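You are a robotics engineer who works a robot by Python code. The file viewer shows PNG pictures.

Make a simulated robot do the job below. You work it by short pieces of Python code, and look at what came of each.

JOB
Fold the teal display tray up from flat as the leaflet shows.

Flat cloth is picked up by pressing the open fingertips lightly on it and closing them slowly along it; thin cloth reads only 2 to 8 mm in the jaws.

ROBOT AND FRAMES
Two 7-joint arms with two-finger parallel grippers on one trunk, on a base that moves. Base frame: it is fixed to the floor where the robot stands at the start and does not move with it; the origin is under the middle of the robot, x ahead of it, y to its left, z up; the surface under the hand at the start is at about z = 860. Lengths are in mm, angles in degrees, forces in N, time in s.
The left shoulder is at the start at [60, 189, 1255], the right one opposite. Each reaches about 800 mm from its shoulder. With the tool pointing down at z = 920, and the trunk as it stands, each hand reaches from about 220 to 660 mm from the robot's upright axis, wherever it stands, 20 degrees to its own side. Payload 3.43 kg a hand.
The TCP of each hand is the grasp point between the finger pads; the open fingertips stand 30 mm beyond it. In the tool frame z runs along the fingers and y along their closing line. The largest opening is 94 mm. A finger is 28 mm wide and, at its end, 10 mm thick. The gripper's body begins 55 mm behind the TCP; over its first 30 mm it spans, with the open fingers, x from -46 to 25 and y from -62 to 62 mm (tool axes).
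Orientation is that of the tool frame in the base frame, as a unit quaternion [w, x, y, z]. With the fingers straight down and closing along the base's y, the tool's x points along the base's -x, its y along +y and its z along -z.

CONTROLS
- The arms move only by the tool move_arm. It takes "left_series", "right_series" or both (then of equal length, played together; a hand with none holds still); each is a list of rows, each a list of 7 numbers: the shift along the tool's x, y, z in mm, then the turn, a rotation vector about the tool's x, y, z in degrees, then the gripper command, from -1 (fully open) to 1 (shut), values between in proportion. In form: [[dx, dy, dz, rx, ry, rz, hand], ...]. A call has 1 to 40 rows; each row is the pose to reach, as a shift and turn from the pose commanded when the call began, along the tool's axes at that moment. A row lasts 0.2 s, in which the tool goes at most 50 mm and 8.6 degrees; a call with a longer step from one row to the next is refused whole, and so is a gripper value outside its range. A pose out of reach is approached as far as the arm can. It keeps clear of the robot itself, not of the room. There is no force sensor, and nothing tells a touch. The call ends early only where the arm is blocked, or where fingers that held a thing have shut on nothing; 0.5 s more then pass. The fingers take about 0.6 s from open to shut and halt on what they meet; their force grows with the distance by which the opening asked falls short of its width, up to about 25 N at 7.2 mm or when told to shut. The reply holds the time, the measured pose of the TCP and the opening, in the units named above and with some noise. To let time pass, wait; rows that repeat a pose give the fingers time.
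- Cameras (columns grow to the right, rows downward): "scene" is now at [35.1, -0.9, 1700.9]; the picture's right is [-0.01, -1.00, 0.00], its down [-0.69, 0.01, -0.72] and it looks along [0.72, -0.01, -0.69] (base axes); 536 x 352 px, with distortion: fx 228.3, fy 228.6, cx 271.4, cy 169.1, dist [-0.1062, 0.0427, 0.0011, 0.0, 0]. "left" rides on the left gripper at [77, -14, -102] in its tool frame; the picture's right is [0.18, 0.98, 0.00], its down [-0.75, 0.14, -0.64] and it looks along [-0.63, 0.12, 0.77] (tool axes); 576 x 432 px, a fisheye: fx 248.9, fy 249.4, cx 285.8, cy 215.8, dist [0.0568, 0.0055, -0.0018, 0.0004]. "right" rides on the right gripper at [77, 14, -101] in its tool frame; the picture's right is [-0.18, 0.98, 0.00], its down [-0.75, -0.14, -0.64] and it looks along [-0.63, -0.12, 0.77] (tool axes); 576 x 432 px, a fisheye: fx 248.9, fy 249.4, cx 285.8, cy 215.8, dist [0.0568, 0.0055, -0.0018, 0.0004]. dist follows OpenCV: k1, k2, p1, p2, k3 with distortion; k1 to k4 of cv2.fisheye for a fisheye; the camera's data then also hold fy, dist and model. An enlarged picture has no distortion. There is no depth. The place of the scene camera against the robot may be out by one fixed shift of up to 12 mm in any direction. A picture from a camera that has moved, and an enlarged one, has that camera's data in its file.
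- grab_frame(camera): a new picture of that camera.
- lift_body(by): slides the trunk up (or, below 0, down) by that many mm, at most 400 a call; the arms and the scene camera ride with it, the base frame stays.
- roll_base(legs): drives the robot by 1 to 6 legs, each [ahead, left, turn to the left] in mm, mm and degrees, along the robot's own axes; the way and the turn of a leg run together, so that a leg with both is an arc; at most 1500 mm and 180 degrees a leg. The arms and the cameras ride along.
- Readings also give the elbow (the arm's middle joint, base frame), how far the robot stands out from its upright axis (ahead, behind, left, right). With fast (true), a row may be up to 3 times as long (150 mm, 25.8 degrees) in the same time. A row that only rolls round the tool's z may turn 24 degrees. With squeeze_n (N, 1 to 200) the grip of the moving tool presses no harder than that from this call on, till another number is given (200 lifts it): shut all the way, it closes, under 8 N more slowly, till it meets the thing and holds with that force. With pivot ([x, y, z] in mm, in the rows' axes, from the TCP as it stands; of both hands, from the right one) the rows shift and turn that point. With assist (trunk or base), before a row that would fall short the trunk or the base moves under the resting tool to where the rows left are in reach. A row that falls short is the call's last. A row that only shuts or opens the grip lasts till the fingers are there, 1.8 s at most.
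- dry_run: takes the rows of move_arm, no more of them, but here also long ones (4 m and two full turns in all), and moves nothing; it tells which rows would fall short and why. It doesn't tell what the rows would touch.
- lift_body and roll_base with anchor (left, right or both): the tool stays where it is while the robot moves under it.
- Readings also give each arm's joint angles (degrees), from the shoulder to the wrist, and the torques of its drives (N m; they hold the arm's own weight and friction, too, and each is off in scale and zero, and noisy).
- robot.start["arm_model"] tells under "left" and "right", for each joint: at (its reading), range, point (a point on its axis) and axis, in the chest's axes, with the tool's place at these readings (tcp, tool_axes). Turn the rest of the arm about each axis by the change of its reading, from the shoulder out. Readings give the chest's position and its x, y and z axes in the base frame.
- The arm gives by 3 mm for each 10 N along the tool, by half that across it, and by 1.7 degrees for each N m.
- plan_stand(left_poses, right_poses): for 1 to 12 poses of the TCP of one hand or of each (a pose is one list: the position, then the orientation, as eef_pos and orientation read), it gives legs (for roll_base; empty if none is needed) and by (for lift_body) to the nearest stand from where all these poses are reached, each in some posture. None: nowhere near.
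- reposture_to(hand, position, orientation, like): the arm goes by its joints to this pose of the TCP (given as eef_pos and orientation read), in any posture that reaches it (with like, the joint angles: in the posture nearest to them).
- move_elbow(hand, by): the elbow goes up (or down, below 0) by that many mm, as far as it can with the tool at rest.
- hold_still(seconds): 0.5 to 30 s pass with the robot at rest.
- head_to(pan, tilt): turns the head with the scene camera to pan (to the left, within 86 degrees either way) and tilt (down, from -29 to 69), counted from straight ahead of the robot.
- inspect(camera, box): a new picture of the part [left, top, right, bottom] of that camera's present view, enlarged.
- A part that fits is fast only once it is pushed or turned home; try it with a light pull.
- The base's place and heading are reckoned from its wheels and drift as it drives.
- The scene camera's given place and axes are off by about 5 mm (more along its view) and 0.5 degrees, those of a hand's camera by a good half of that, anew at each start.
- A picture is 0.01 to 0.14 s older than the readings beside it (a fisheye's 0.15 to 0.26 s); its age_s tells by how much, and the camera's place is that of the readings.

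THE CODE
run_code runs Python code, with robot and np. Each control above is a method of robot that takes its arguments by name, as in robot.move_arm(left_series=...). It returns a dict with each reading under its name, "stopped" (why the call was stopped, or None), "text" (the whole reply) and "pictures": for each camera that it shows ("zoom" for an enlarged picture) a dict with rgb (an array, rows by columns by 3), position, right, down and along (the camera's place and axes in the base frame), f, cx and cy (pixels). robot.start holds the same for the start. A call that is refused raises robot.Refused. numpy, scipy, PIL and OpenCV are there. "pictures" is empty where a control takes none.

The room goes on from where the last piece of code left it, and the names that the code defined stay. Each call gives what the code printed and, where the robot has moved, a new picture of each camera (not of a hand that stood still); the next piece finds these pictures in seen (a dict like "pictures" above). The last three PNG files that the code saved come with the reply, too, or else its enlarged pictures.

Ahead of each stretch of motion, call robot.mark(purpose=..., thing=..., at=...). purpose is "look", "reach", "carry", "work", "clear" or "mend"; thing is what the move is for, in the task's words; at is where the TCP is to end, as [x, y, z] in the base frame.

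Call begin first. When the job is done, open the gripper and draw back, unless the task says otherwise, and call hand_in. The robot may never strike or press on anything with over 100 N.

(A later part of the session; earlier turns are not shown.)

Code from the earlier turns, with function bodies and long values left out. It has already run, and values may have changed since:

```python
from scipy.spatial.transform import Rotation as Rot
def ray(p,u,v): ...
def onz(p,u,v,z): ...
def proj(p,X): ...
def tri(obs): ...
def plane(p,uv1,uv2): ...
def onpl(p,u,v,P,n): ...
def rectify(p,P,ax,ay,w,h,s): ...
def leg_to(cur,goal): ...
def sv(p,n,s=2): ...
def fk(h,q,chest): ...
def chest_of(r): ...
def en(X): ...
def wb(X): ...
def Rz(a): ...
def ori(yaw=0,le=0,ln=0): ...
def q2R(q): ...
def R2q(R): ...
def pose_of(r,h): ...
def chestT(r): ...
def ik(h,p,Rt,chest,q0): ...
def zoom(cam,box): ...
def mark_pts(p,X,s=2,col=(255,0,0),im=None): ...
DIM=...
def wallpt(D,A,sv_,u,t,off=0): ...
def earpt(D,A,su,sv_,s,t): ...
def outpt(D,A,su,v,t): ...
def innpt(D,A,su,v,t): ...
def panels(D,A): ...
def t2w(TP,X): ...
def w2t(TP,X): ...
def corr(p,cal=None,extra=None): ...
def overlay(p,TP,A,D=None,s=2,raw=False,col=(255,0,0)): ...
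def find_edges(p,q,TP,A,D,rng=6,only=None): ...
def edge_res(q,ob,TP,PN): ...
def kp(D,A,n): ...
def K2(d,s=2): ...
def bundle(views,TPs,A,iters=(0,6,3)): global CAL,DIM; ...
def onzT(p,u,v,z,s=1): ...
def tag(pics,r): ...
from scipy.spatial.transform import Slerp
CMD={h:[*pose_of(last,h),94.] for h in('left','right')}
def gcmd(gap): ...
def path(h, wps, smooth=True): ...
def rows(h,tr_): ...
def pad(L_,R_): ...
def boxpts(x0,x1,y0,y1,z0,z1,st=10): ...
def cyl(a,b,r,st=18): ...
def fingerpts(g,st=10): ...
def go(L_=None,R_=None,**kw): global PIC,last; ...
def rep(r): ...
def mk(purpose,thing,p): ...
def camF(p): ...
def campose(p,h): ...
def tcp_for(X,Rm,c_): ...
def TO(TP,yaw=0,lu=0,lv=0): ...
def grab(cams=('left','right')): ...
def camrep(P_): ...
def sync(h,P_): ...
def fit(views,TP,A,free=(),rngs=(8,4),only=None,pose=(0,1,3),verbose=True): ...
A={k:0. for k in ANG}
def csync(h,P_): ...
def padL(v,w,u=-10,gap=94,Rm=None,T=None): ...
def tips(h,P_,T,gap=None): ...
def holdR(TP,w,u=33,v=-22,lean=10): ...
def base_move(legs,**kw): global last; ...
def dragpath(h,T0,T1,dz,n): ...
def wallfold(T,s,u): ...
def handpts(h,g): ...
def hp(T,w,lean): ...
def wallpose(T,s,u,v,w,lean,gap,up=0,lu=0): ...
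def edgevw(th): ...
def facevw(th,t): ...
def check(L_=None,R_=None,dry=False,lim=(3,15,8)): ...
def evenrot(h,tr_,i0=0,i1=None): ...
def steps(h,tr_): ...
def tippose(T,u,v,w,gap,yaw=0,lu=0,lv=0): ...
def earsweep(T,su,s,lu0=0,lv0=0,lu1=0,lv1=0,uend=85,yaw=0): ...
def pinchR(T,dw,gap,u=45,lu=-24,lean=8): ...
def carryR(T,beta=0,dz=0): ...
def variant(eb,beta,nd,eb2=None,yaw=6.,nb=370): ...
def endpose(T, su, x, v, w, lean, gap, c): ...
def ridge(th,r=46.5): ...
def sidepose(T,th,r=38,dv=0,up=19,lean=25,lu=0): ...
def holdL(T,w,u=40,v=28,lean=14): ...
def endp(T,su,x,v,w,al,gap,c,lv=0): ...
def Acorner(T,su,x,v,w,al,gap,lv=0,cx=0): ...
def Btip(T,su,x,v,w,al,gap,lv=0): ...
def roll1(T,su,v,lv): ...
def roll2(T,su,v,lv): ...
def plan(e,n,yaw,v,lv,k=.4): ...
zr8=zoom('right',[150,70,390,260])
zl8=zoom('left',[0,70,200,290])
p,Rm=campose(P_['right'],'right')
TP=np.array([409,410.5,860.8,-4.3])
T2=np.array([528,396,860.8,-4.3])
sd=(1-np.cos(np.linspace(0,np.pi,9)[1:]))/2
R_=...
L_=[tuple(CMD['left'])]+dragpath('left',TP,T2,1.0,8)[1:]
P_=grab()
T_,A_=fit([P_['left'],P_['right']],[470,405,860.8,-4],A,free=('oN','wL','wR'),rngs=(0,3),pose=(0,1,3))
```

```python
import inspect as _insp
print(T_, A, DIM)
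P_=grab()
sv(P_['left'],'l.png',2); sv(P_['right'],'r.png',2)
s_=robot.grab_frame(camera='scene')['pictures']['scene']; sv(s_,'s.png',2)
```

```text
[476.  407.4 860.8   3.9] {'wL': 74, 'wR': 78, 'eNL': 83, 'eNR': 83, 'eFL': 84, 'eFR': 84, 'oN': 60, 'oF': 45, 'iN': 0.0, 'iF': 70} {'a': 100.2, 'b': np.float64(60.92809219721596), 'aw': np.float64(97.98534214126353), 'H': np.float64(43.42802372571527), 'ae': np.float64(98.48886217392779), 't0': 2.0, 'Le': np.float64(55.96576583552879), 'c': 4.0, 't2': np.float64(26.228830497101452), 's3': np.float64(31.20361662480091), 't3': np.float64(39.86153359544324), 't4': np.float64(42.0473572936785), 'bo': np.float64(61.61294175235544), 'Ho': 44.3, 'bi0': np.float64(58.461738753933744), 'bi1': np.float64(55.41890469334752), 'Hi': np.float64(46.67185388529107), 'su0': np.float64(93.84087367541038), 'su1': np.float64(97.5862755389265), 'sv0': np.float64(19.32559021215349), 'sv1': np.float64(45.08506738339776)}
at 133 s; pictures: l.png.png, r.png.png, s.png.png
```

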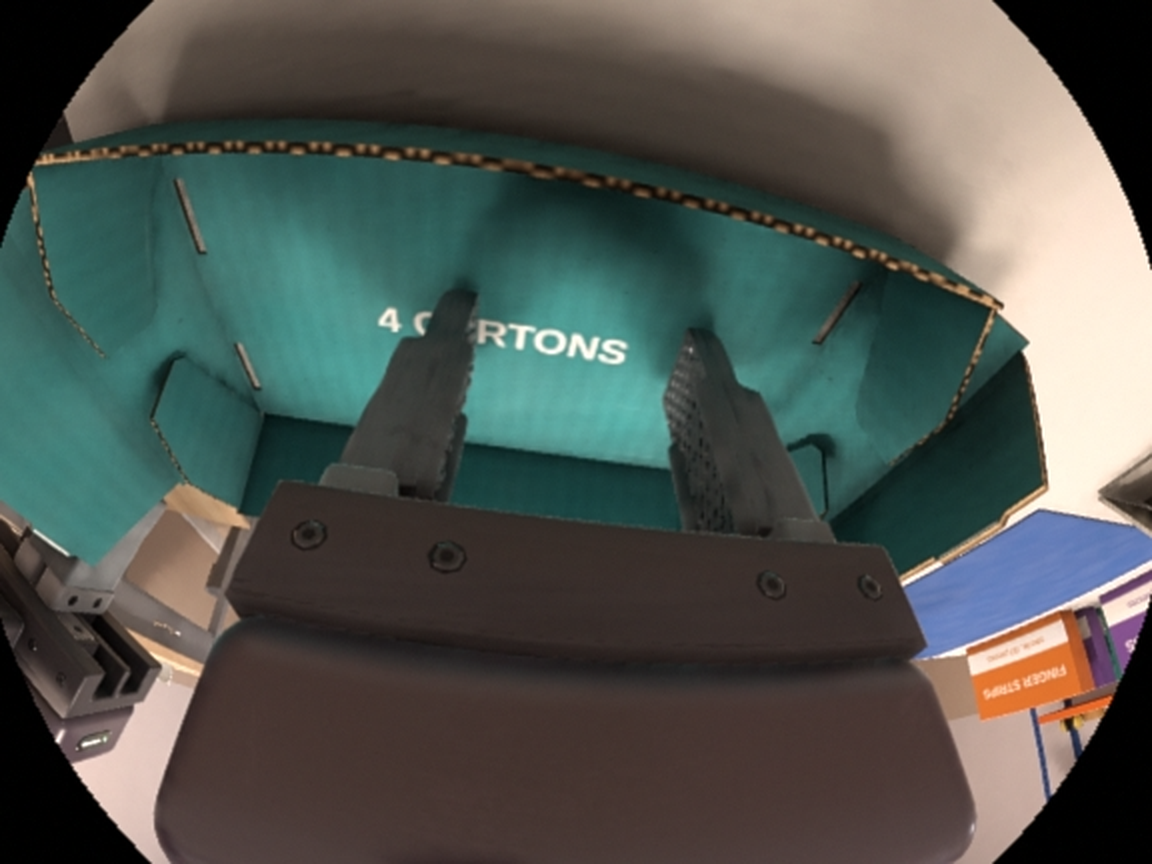

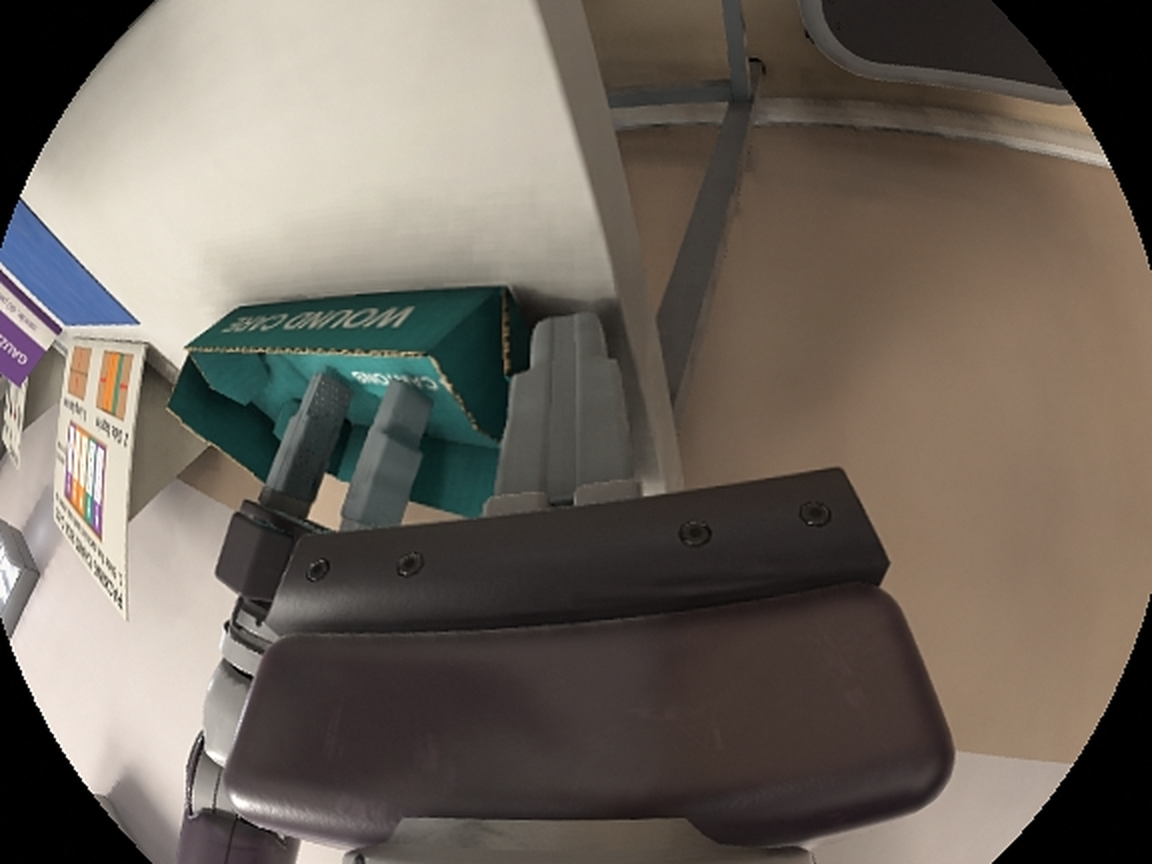

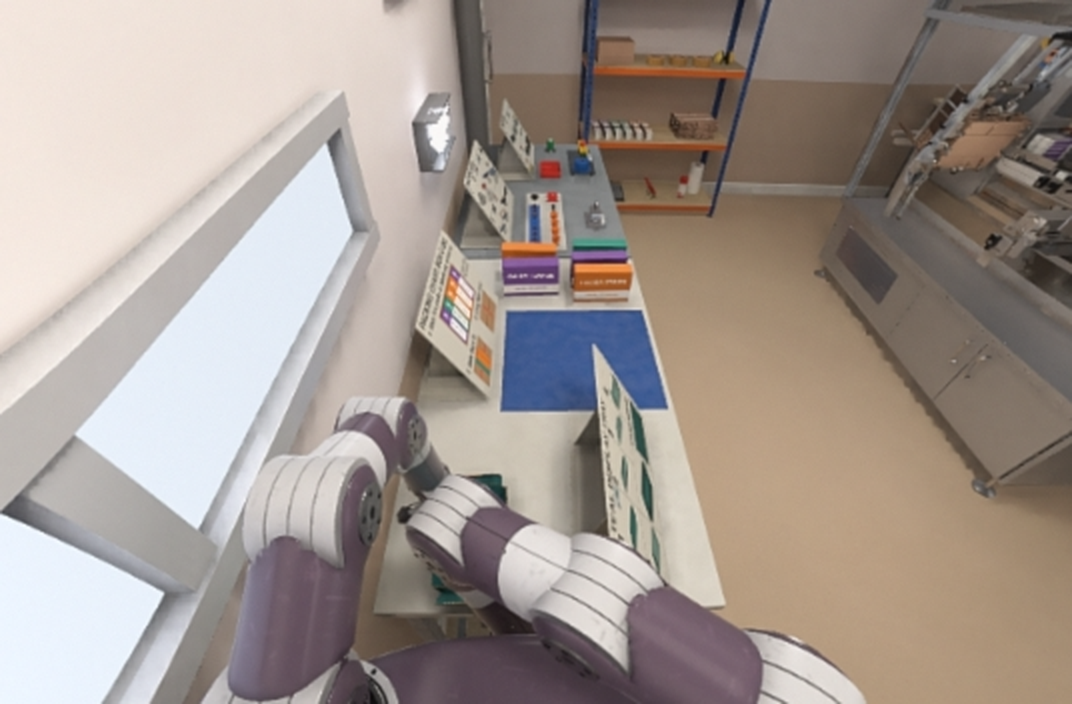

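```python
camrep(P_)
T_,A=fit([P_['left'],P_['right']],T_,A,free=('wL','wR','eNL','eNR','eFL','eFR','oN','oF','iF'),rngs=(6,3))
overlay(P_['left'],T_,A).save('l.png');overlay(P_['right'],T_,A).save('r.png')
print(tips('left',P_,T_));print(tips('right',P_,T_))
```

```text
 cam left [498.6 419.  895.4] err [-0.1  0.5  0.3] [-0.  0. -0.]
 cam right [337.7 341.5 905.4] err [ 0.2 -0.3 -0.3] [-0.  0.  0.]
fit [475.3 406.6 860.8   3.8] {'wL': 74.0, 'wR': 73.5, 'eNL': 91.5, 'eNR': 86.2, 'eFL': 76.1, 'eFR': 84.0, 'oN': 63.9, 'oF': 42.7, 'iF': 74.5} n 73 med 0.34
[[53.9 17.4  2.1]
 [53.9 -9.8  8.6]
 [-5.7 17.5  2.2]
 [-5.7 -9.8  8.7]]
[[-129.4  -62.6   14.5]
 [-128.7  -35.5   21.8]
 [-129.4  -62.6   14.5]
 [-128.7  -35.5   21.8]]
at 133 s; pictures: l.png, r.png
```

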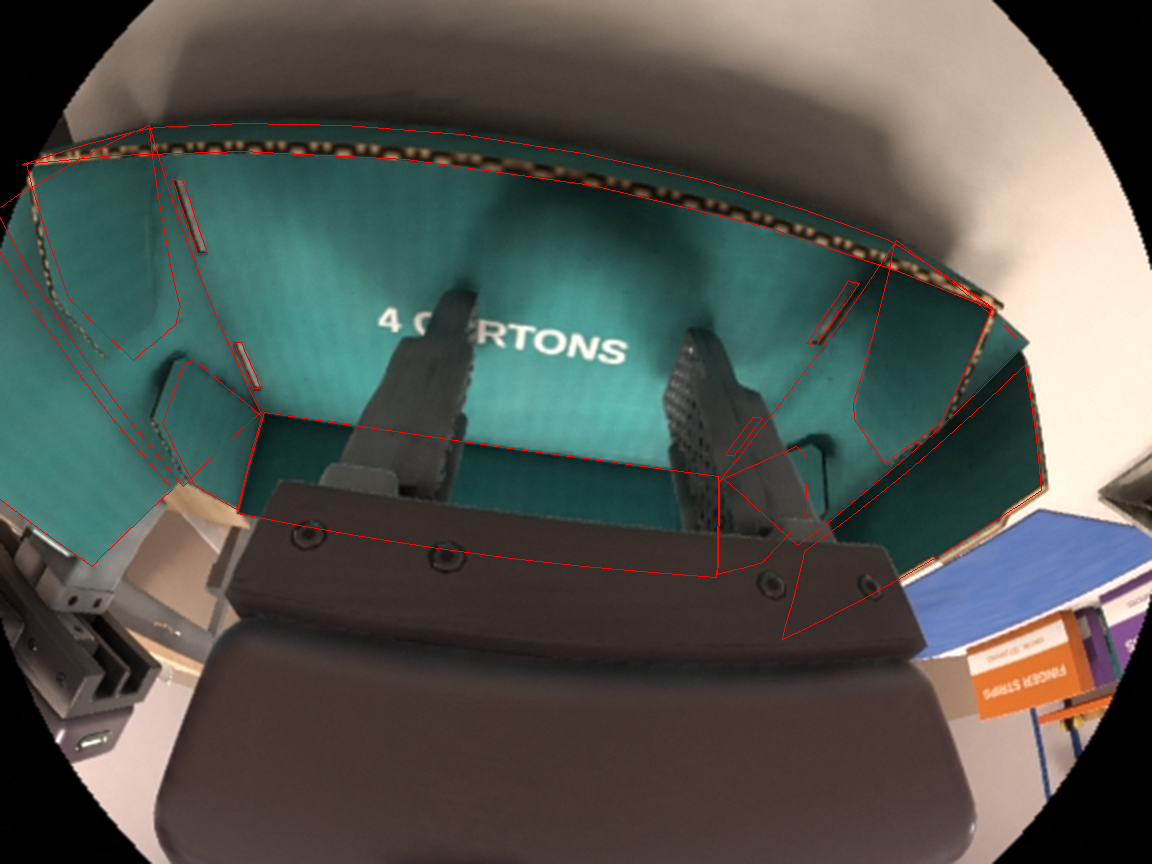

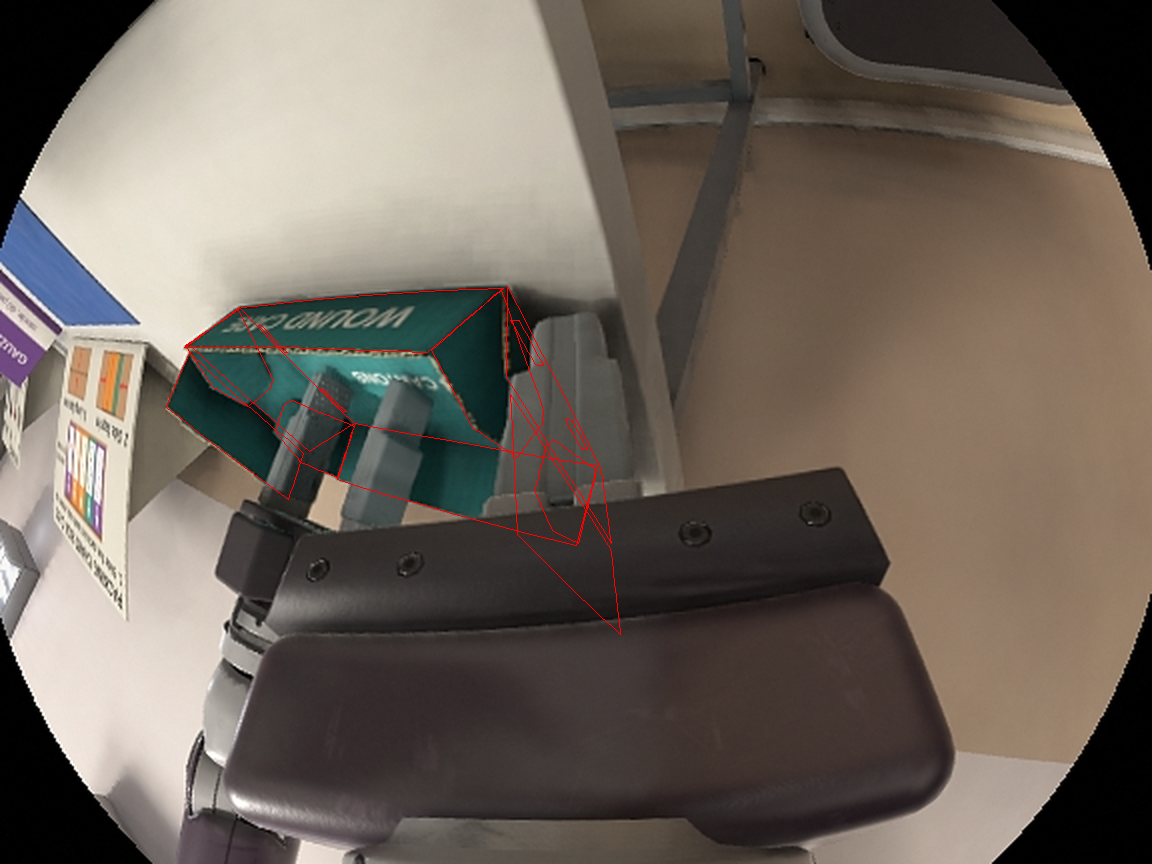

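```python
A.update(eNL=83,eNR=82,eFL=76,eFR=77)
TP=T_.copy()
def plan2(T,v,lv,k=.4,u0=45):
    pL,RL=holdL(T,-3.5,u0,28,14)
    L1=path('left',[(1,CMD['left'][0]+[3,2,5],None,56),(2,pL+[0,0,8],RL,56),(1,pL,RL,56)])
    p,Rm,g=Acorner(T,-1,-6.5,v,31,31,0,lv,5)
    R1=[tuple(CMD['right'])]*4+path('right',[(4,p,Rm,0)])
    R3=roll1(T,-1,v,lv)+roll2(T,-1,v,lv)+[Btip(T,-1,-.8,v,23,0,6,lv*k)]
    return L1,R1+R3
for v,lv in[(-30,-16),(-36,-20),(-25,-14)]:
    L1,R1=plan2(TP,v,lv);print(v,lv,steps('right',R1));check(L1,R1,dry=True)
```

```text
-30 -16 (np.float64(9.431543823070879), np.float64(7.874120442283411))
18 rows {'hands': (4, 9, (249, 416, 1379)), 'leaf': (112, 13), 'wall': (36, 2), 'ik': (0.1, 17), 'dq': (66, 17)} {'left': array([   1.7,   72.3,   35.9,   57.4,   45.7,   19.6, -132.1]), 'right': array([-45.7,  87.4, -10.9, 101. , -68.6,  -5.1,  20.8])}
right hand would fall short: row 10, 11 (row 10: the arm would meet the robot's body; short by 9.0 mm and 5.0 degrees; another posture of the arm reaches the last pose; with assist the robot looks for a place from which the rows are in reach)
-36 -20 (np.float64(9.432609656771925), np.float64(8.076951448062644))
18 rows {'hands': (15, 0, (310, 405, 1373)), 'leaf': (96, 13), 'wall': (36, 2), 'ik': (0.0, 17), 'dq': (45, 17)} {'left': array([   1.7,   72.3,   35.9,   57.4,   45.7,   19.6, -132.1]), 'right': array([-44.2,  86.4,  -9.3, 102.1, -53.6,  -7.6,   4.3])}
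right hand would fall short: row 10 (row 10: the arm would meet the robot's body; short by 4.0 mm and 1.0 degrees; another posture of the arm reaches the last pose; with assist the robot looks for a place from which the rows are in reach)
-25 -14 (np.float64(9.427337264693774), np.float64(7.7880486032684795))
18 rows {'hands': (4, 8, (255, 431, 1362)), 'leaf': (118, 13), 'wall': (36, 2), 'ik': (0.1, 17), 'dq': (88, 17)} {'left': array([   1.7,   72.3,   35.9,   57.4,   45.7,   19.6, -132.1]), 'right': array([-46.7,  87.8, -11.5, 100. , -86.5,  -4.1,  39.7])}
right hand would fall short: row 9, 10, 11, 12, 13 (row 9: the arm would meet the robot's body; short by 5.0 mm and 3.0 degrees; another posture of the arm reaches the last pose; with assist the robot looks for a place from which the rows are in reach)
at 133 s; pictures: scene
```

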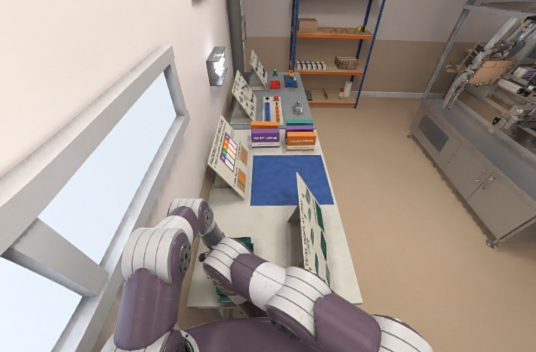

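```python
def rel(T0,T1,pose,dz=0):
    p,Rm,g=pose;return t2w(T1,w2t(T0,p))+[0,0,dz],Rz(T1[3]-T0[3])@Rm,g
def plan3(T,T2,v,lv,k=.4,u0=45,v0=20):
    pL,RL=holdL(T,-2,u0,v0,14)
    L1=path('left',[(1,CMD['left'][0]+[5,1,4],None,58),(1,pL+[-3,0,7],RL,56),(2,pL,RL,56)])
    ss=((1-np.cos(np.linspace(0,np.pi,8)))/2)[1:]
    L2=[rel(T,T+(T2-T)*s,L1[-1]) for s in ss]
    R1=[tuple(CMD['right'])]*4+[rel(T,T+(T2-T)*s,CMD['right']) for s in ss]
    p,Rm,g=Acorner(T2,-1,-6.5,v,31,31,0,lv,5)
    sl=Slerp([0,1],Rot.from_matrix([R1[-1][1],Rm]))
    R2=[(R1[-1][0]+(p-R1[-1][0])*s,sl(s).as_matrix(),0) for s in(.25,.5,.75,1)]
    R3=roll1(T2,-1,v,lv)+roll2(T2,-1,v,lv)+[Btip(T2,-1,-.8,v,23,0,6,lv*k)]
    return L1+L2,R1,R2+R3
for T2,v,lv in[([525,374,860.8,4],-25,-14),([520,380,860.8,4],-28,-16)]:
    L1,R1,R2=plan3(TP,np.array(T2),v,lv);print(T2,v,lv,steps('right',R1+R2),steps('left',L1));check(L1,R1+R2,dry=True)
```

```text
[525, 374, 860.8, 4] -25 -14 (np.float64(13.325129074114562), np.float64(7.788048603268482)) (np.float64(13.206104777765654), np.float64(0.5848063100351761))
25 rows {'hands': (5, 15, (327, 392, 1357)), 'leaf': (60, 10), 'wall': (39, 1), 'ik': (0.1, 24), 'dq': (118, 24)} {'left': array([  -3.8,   82.5,   21.8,   52. ,   33.5,   25.6, -113.1]), 'right': array([ -37.9,   88.4,  -11.5,   96.3, -127.1,   -5.9,   71.5])}
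every row is in reach
[520, 380, 860.8, 4] -28 -16 (np.float64(11.67107571969777), np.float64(7.874120442283413)) (np.float64(13.138062111335083), np.float64(0.5848063100351761))
25 rows {'hands': (8, 17, (326, 392, 1354)), 'leaf': (67, 10), 'wall': (39, 1), 'ik': (0.1, 24), 'dq': (101, 24)} {'left': array([  -3. ,   81.4,   23.1,   53. ,   34.7,   24.9, -115.1]), 'right': array([ -38.3,   88.2,  -11.5,   97.2, -113. ,   -5.8,   57.8])}
every row is in reach
at 133 s; pictures: scene
```

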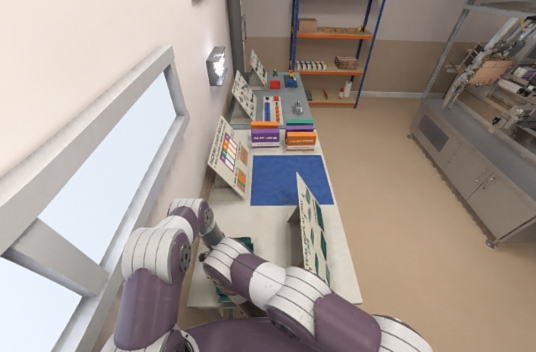

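```python
T2=np.array([522,372,860.8,4.])
L1,R1,R2=plan3(TP,T2,-27,-15)
mk('carry','teal display tray',L1[-1][0])
go(L1,R1)
P_=grab();camrep(P_)
T_,A=fit([P_['left'],P_['right']],T2,A,free=('oN',),rngs=(12,6,3))
overlay(P_['left'],T_,A).save('l.png');overlay(P_['right'],T_,A).save('r.png')
print(tips('left',P_,T_));print(tips('right',P_,T_))
```

```text
t 135.5 stopped None chest [  65.7  278.5 1374.6]
  left [564.7 390.4 894. ] err [-1.2  1.6  2.7] [ 0.3  0.2 -0.1] gap 56.5 q [  -4.1   80.4   23.1   53.9   34.    24.6 -113.5] tq [-1.44, -9.97, -5.28, -2.18, 0.4, -0.75, -0.09]
  right [383.7 309.4 904.9] err [-0.8  2.7 -0.8] [ 0.1  0.  -0.2] gap 0.0 q [-43.5  85.    7.2 110.5   6.7 -50.9 -51. ] tq [-0.52, -13.92, -4.97, 0.82, 0.09, -0.54, 0.09]
 cam left [564.8 389.8 895.4] err [-1.1  1.   4.1] [ 0.5  0.1 -0.2]
 cam right [385.2 308.5 904. ] err [ 0.7  1.7 -1.7] [ 0.   0.1 -0.2]
fit [542.2 378.9 860.8   6.5] {'oN': 49.7} n 64 med 0.91
[[ 52.2  13.5   2.1]
 [ 50.9 -13.7   8.7]
 [ -4.2  16.2   2.2]
 [ -5.5 -11.    8.7]]
[[-152.2  -59.3   13.1]
 [-150.2  -32.4   20.5]
 [-152.2  -59.3   13.1]
 [-150.2  -32.4   20.5]]
at 136 s; pictures: scene, right, left, l.png, r.png
```

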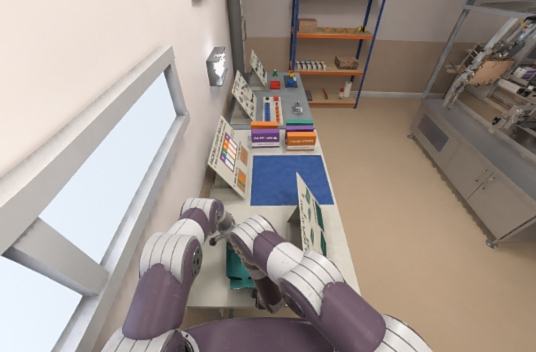

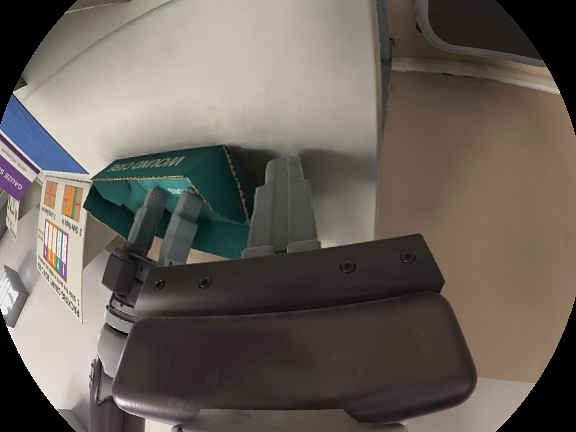

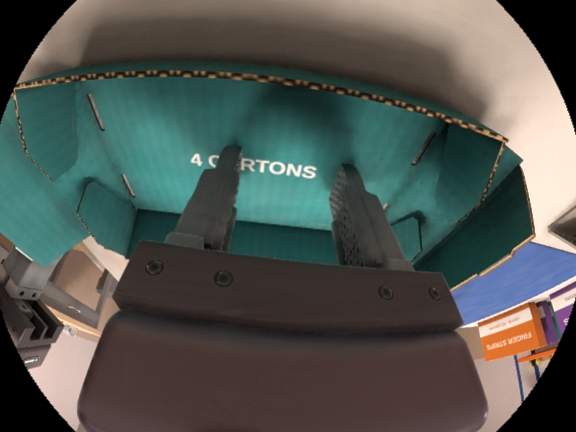

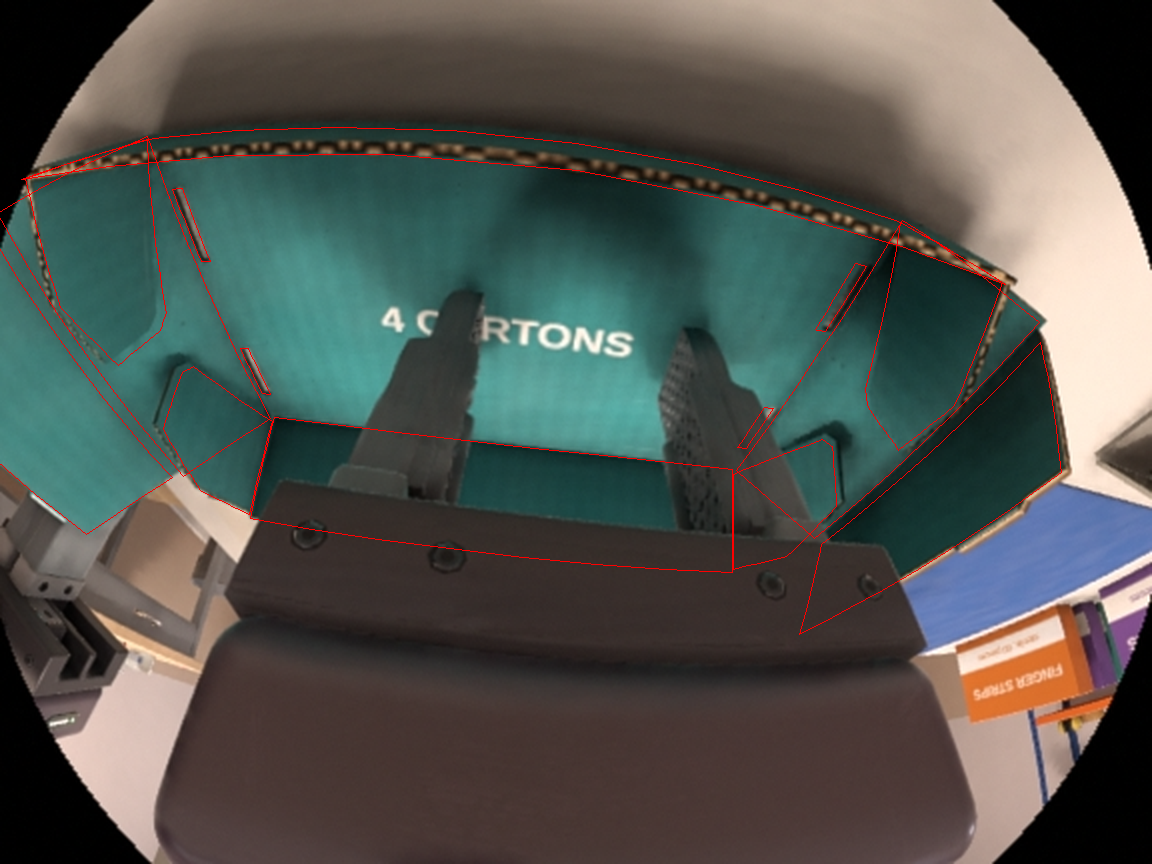

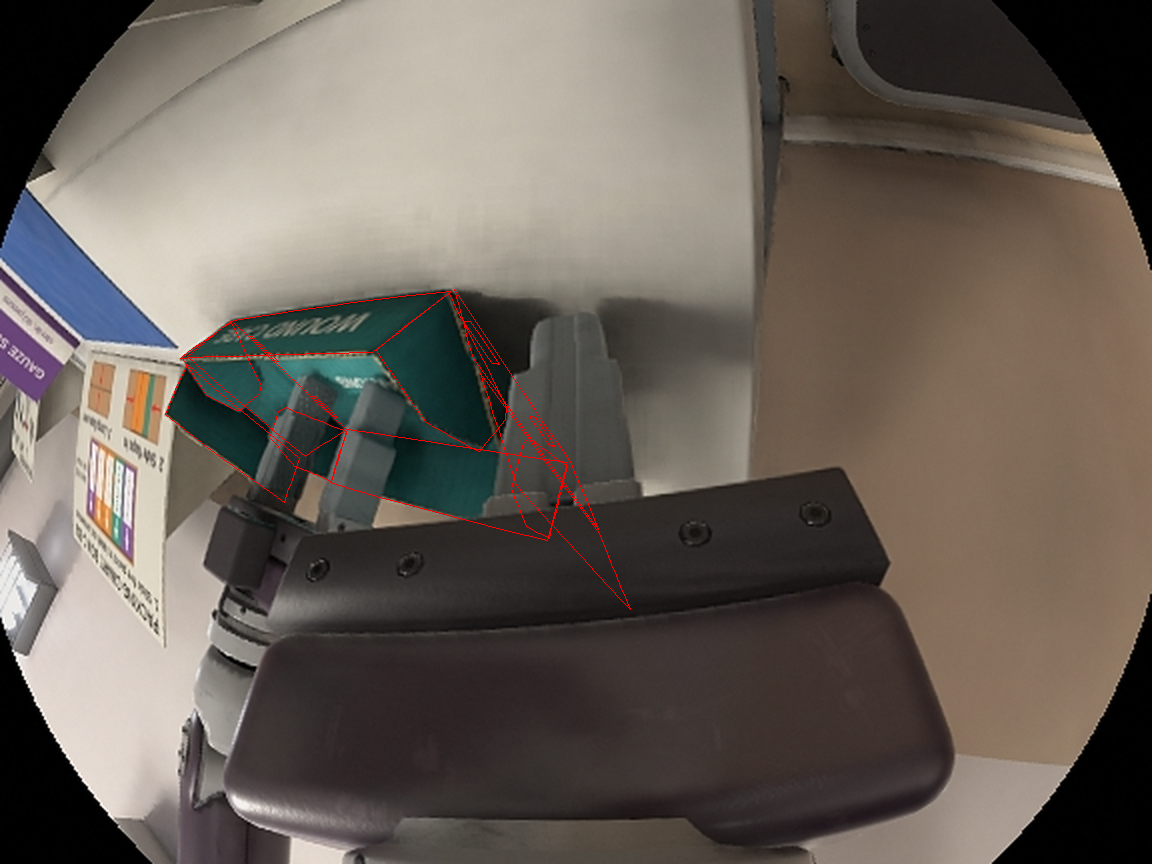

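```python
TP=T_.copy()
pL,RL=holdL(TP,-3.5,42,20,14)
L1=path('left',[(1,CMD['left'][0]+[2,1,8],None,56),(1,pL+[-2,0,10],RL,56),(2,pL,RL,56)])
v,lv=-27,-15
R1=[tuple(CMD['right'])]*2+path('right',[(3,*Acorner(TP,-1,-27,-38,23,27,0,lv,5)),(2,*Acorner(TP,-1,-13,-30,28,30,0,lv,5)),(2,*Acorner(TP,-1,-6.5,v,31,31,0,lv,5))])
R3=roll1(TP,-1,v,lv)+[Btip(TP,-1,-1.5,v,w,al,g,lv) for w,al,g in[(28,28,38),(24,22,32),(23,15,23),(22.5,7.5,16),(22,0,6)]]
print(steps('right',R1+R3))
if check(L1,R1+R3,dry=True,lim=(2,15,8)):
    mk('work','near end wall of the tray',R1[-1][0])
    go(L1,R1)
    P_=grab();camrep(P_);A['oN']=87;A['eNL']=88;A['eNR']=88
    T_,A=fit([P_['left'],P_['right']],TP,A,free=('oN','iN','wL','wR'),rngs=(10,6,3))
    overlay(P_['left'],T_,A).save('l.png');overlay(P_['right'],T_,A).save('r.png')
    print(tips('left',P_,T_));print(tips('right',P_,T_))
```

```text
(np.float64(9.429746296621364), np.float64(7.500000000000003))
19 rows {'hands': (17, 18, (505, 375, 997)), 'leaf': (53, 17), 'wall': (42, 0), 'ik': (0.0, 18), 'dq': (48, 18)} {'left': array([  -2.9,   85. ,   19.1,   49.9,   31.3,   27.3, -108.9]), 'right': array([-31.2,  88.5, -10.3,  95.8, -88.1, -13.6,  23.8])}
every row is in reach
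t 137.7 stopped None chest [  65.5  277.9 1374.6]
  left [581.6 395.9 893.7] err [-0.8 -1.4  3.9] [0.1 0.1 0.1] gap 56.1 q [  -3.1   83.7   19.7   50.9   31.4   27.1 -108.8] tq [0.04, -10.84, -6.19, -2.52, 0.08, -1.13, -0.03]
  right [419.5 337.2 911.6] err [-1.4  1.3  0.3] [-0.   0.2  0.4] gap 0.0 q [-42.4  85.4   5.6 105.8   5.8 -50.7 -63.4] tq [-0.55, -15.34, -6.24, -0.55, 0.07, -0.74, 0.06]
 cam left [582.6 395.7 894.4] err [ 0.2 -1.5  4.6] [0.1 0.2 0.1]
 cam right [420.6 336.8 910.5] err [-0.2  0.9 -0.9] [0.1 0.2 0.3]
fit [553.  384.9 860.8   6.1] {'oN': 91.3, 'iN': 2.3, 'wL': 75.7, 'wR': 73.4} n 55 med 0.34
[[ 58.4  14.3   1. ]
 [ 58.7 -12.9   7.7]
 [  2.3  13.7   1.1]
 [  2.6 -13.4   7.9]]
[[-120.   -39.2   21.7]
 [-124.1  -12.2   28. ]
 [-120.   -39.2   21.7]
 [-124.1  -12.2   28. ]]
at 138 s; pictures: scene, right, left, l.png, r.png
```

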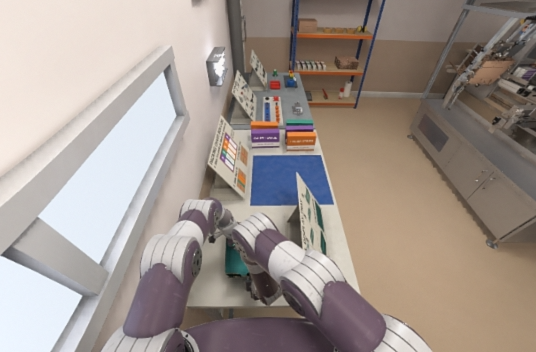

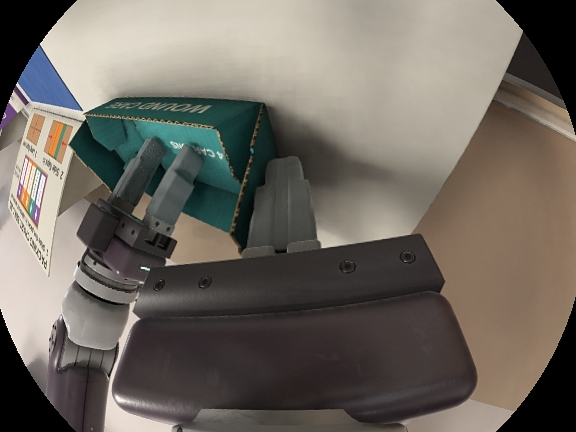

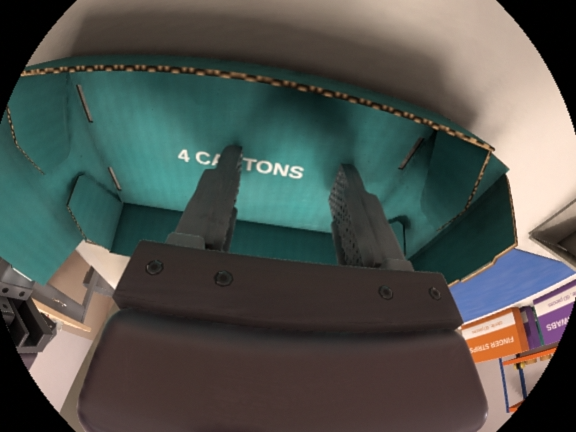

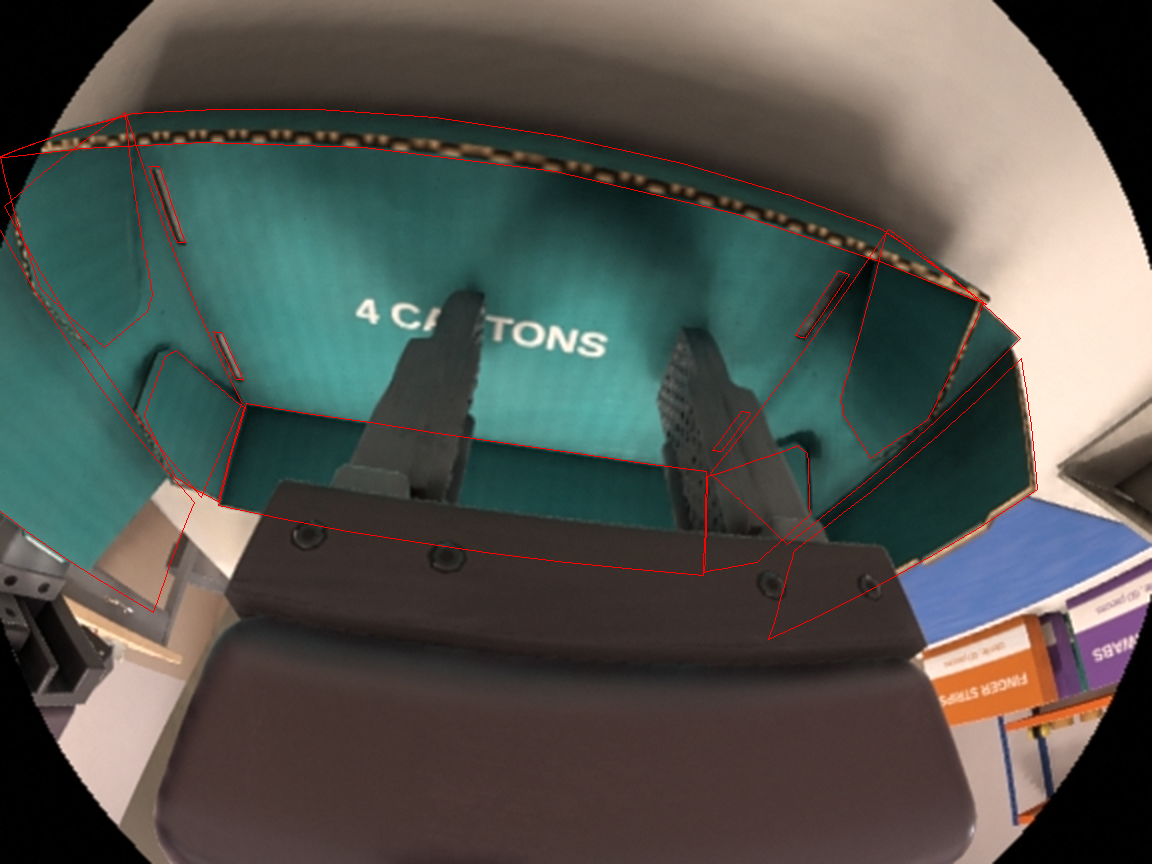

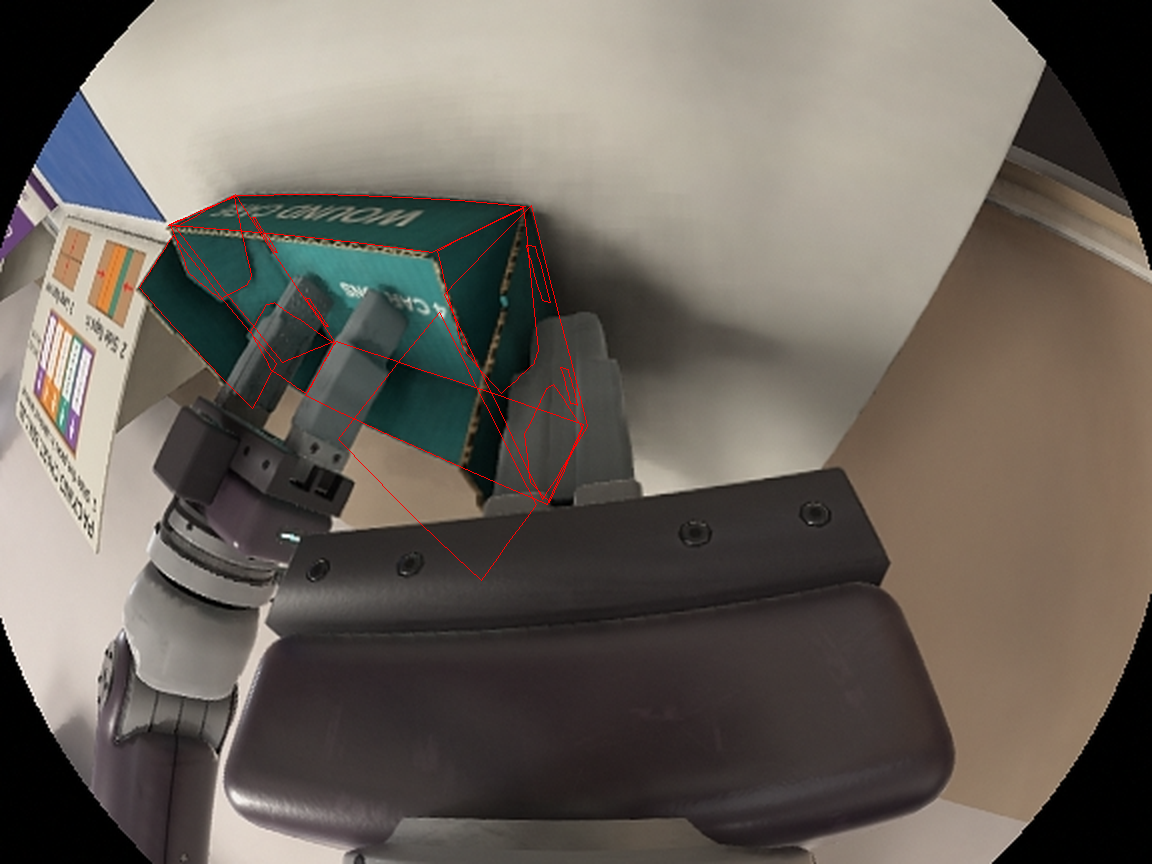

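```python
A.update(oN=68,iN=0,eNL=83,eNR=82)
T_,A=fit([P_['left'],P_['right']],T_,A,free=('oN',),rngs=(8,4,3));TP=T_.copy()
L1=[(CMD['left'][0]+[0,0,-1.2],CMD['left'][1],56)]
R1=[tuple(CMD['right'])]+path('right',[(3,*Acorner(TP,-1,-6.5,v,33,32,0,lv,8))])
R3=roll1(TP,-1,v,lv)+[Btip(TP,-1,-1.5,v,w,al,g,lv) for w,al,g in[(28,28,38),(24,22,32),(23,15,23),(22.5,7.5,16),(22,3,6)]]
print(steps('right',R1+R3))
def look(free=('oN','iN'),rngs=(8,5,3),T=None):
    global P_,T_,A
    P_=grab();camrep(P_)
    T_,A=fit([P_['left'],P_['right']],TP if T is None else T,A,free=free,rngs=rngs)
    overlay(P_['left'],T_,A).save('l.png');overlay(P_['right'],T_,A).save('r.png')
    print(tips('left',P_,T_));print(tips('right',P_,T_))
if check(L1,R1+R3,dry=True,lim=(2,15,8)):
    mk('work','near end wall of the tray',R1[-1][0])
    go(L1,R1)
    A.update(oN=86,eNL=88,eNR=88);look()
```

```text
fit [553.1 384.9 860.8   6.1] {'oN': 70.0} n 59 med 0.37
(np.float64(9.429746296621365), np.float64(7.499999999999999))
14 rows {'hands': (11, 13, (510, 385, 982)), 'leaf': (58, 11), 'wall': (42, 0), 'ik': (0.0, 13), 'dq': (30, 13)} {'left': array([  -2.8,   85.4,   19. ,   49.5,   31.2,   27.4, -108.9]), 'right': array([-32.1,  88.5, -10. ,  95.1, -76.3, -12.5,  12.8])}
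every row is in reach
t 139.0 stopped None chest [  64.2  277.  1375.2]
  left [581.6 395.9 893.7] err [-0.8 -1.4  5.1] [0.1 0.1 0.1] gap 56.1 q [  -3.1   83.8   19.6   50.7   31.2   27.2 -108.6] tq [0.18, -10.28, -4.91, -1.79, 0.07, -1.27, -0.07]
  right [428.9 346.8 913.6] err [-1.4  1.2 -0.1] [0.3 0.1 0.1] gap 0.0 q [-43.1  85.3   4.8 104.3   7.5 -49.4 -63.7] tq [0.58, -15.94, -7.15, -1.26, 0.0, -0.9, -0.02]
 cam left [582.7 395.7 894.3] err [ 0.3 -1.6  5.7] [0.1 0.1 0.1]
 cam right [430.9 345.9 914.8] err [0.5 0.3 1.2] [0.2 0.1 0.1]
fit [553.1 384.7 860.8   5.8] {'oN': 90.5, 'iN': 3.2} n 59 med 1.03
[[ 58.4  14.6   1. ]
 [ 58.8 -12.5   7.7]
 [  2.3  13.9   1.1]
 [  2.7 -13.3   7.8]]
[[-108.3  -31.7   26.3]
 [-112.3   -4.7   32.6]
 [-108.3  -31.7   26.3]
 [-112.3   -4.7   32.6]]
at 139 s; pictures: scene, right, l.png, r.png
```

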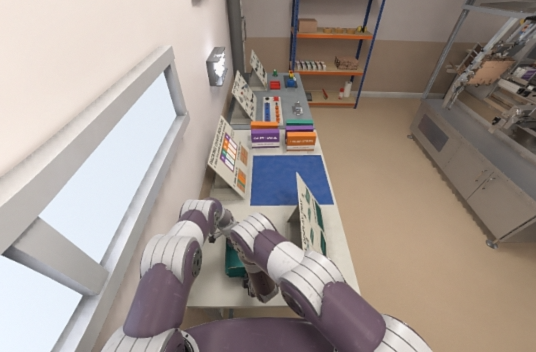

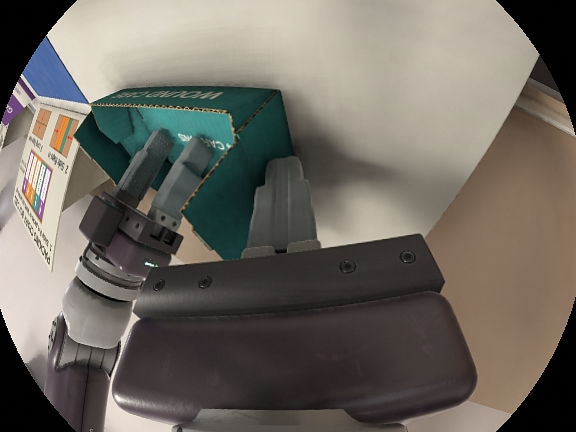

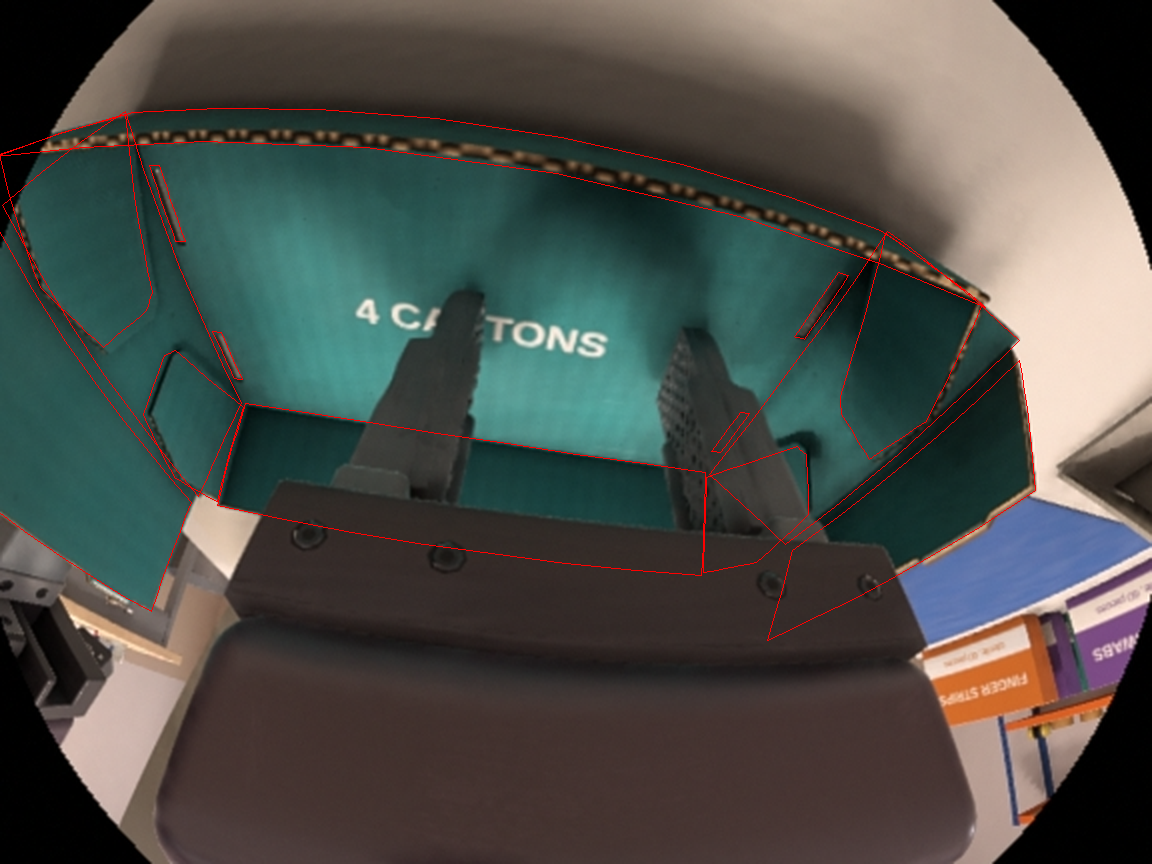

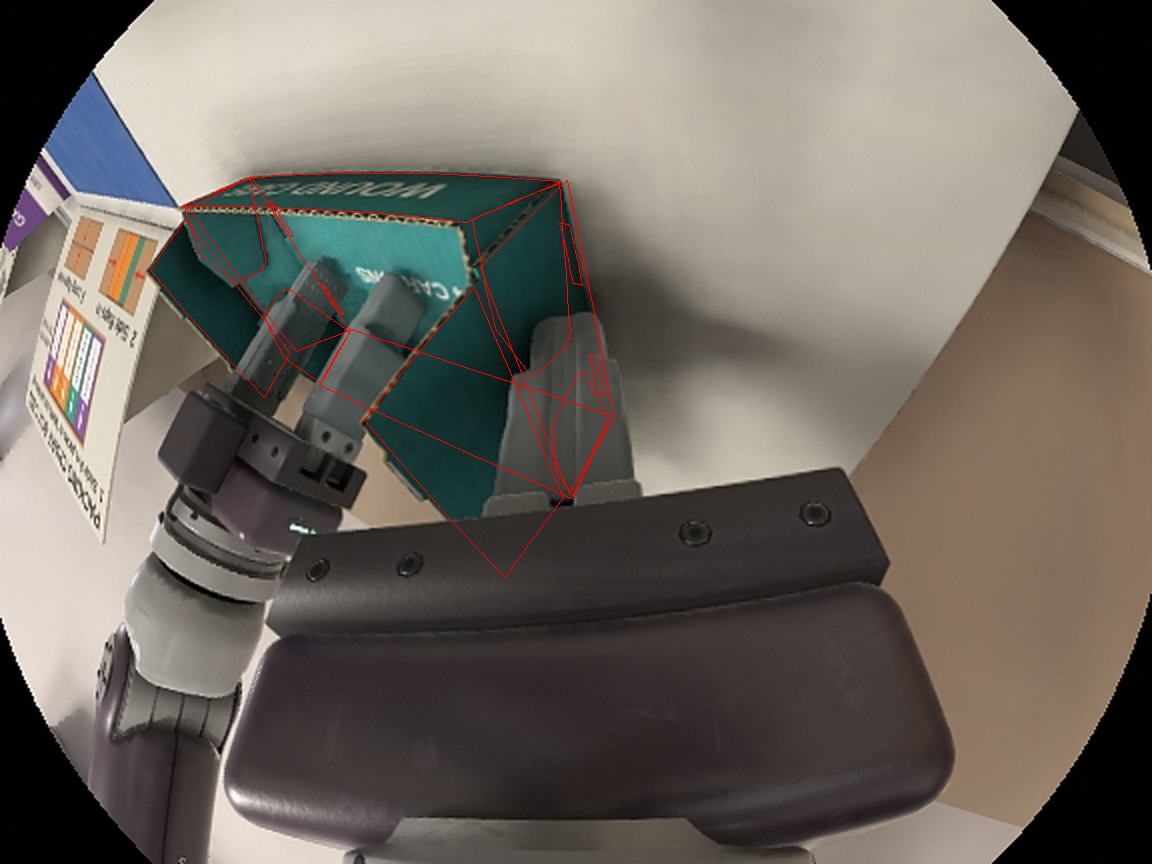

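```python
TP=T_.copy();TP[3]=6.0
R1=roll1(TP,-1,v,lv)
print(steps('right',R1))
if check(None,R1,dry=True,lim=(2,15,8)):
    mk('work','near inner wall of the tray',R1[-1][0])
    go(None,R1)
    A.update(oN=88,iN=60);look(rngs=(12,8,4))
```

```text
(np.float64(9.429746296621346), np.float64(5.000823663375537))
5 rows {'hands': (22, 1, (351, 376, 1333)), 'leaf': (64, 4), 'wall': (43, 0), 'ik': (0.0, 4), 'dq': (7, 4)} {'left': array([  -2.7,   85.8,   18.7,   49. ,   30.8,   27.7, -108.6]), 'right': array([-41.5,  83.9,   4.1, 104.3,   8.5, -49.7, -66.7])}
every row is in reach
t 140.4 stopped None chest [  65.1  276.5 1373.9]
  left [583.1 395.3 893.8] err [ 0.7 -2.   5.2] [0.1 0.1 0.2] gap 56.0 q [  -3.    83.8   19.6   50.7   31.3   27.1 -108.6] tq [-0.04, -9.39, -4.25, -1.12, -0.09, -0.65, -0.05]
  right [452.3 349.2 929.7] err [ 1.1  0.4 -0.6] [0.5 0.1 0.2] gap 37.3 q [-41.3  83.2   4.9 104.5   7.7 -50.4 -66.1] tq [0.58, -15.17, -6.45, -0.38, 0.1, -0.61, 0.08]
 cam left [582.3 394.3 894.7] err [-0.  -2.9  6.1] [ 0.1 -0.1  0.2]
 cam right [451.1 348.6 930.9] err [-0.1 -0.1  0.6] [0.5 0.  0.3]
fit [552.1 387.8 860.8   6.1] {'oN': 100.9, 'iN': 54.8} n 35 med 1.12
[[ 58.7  10.    1.4]
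 [ 59.  -17.2   8.2]
 [  2.7   9.4   1.4]
 [  3.  -17.8   8.1]]
[[-101.2  -33.5   32.6]
 [-105.4   -6.5   38.8]
 [ -70.7  -33.6   54. ]
 [ -74.9   -6.7   60.2]]
at 141 s; pictures: scene, right, l.png, r.png
```

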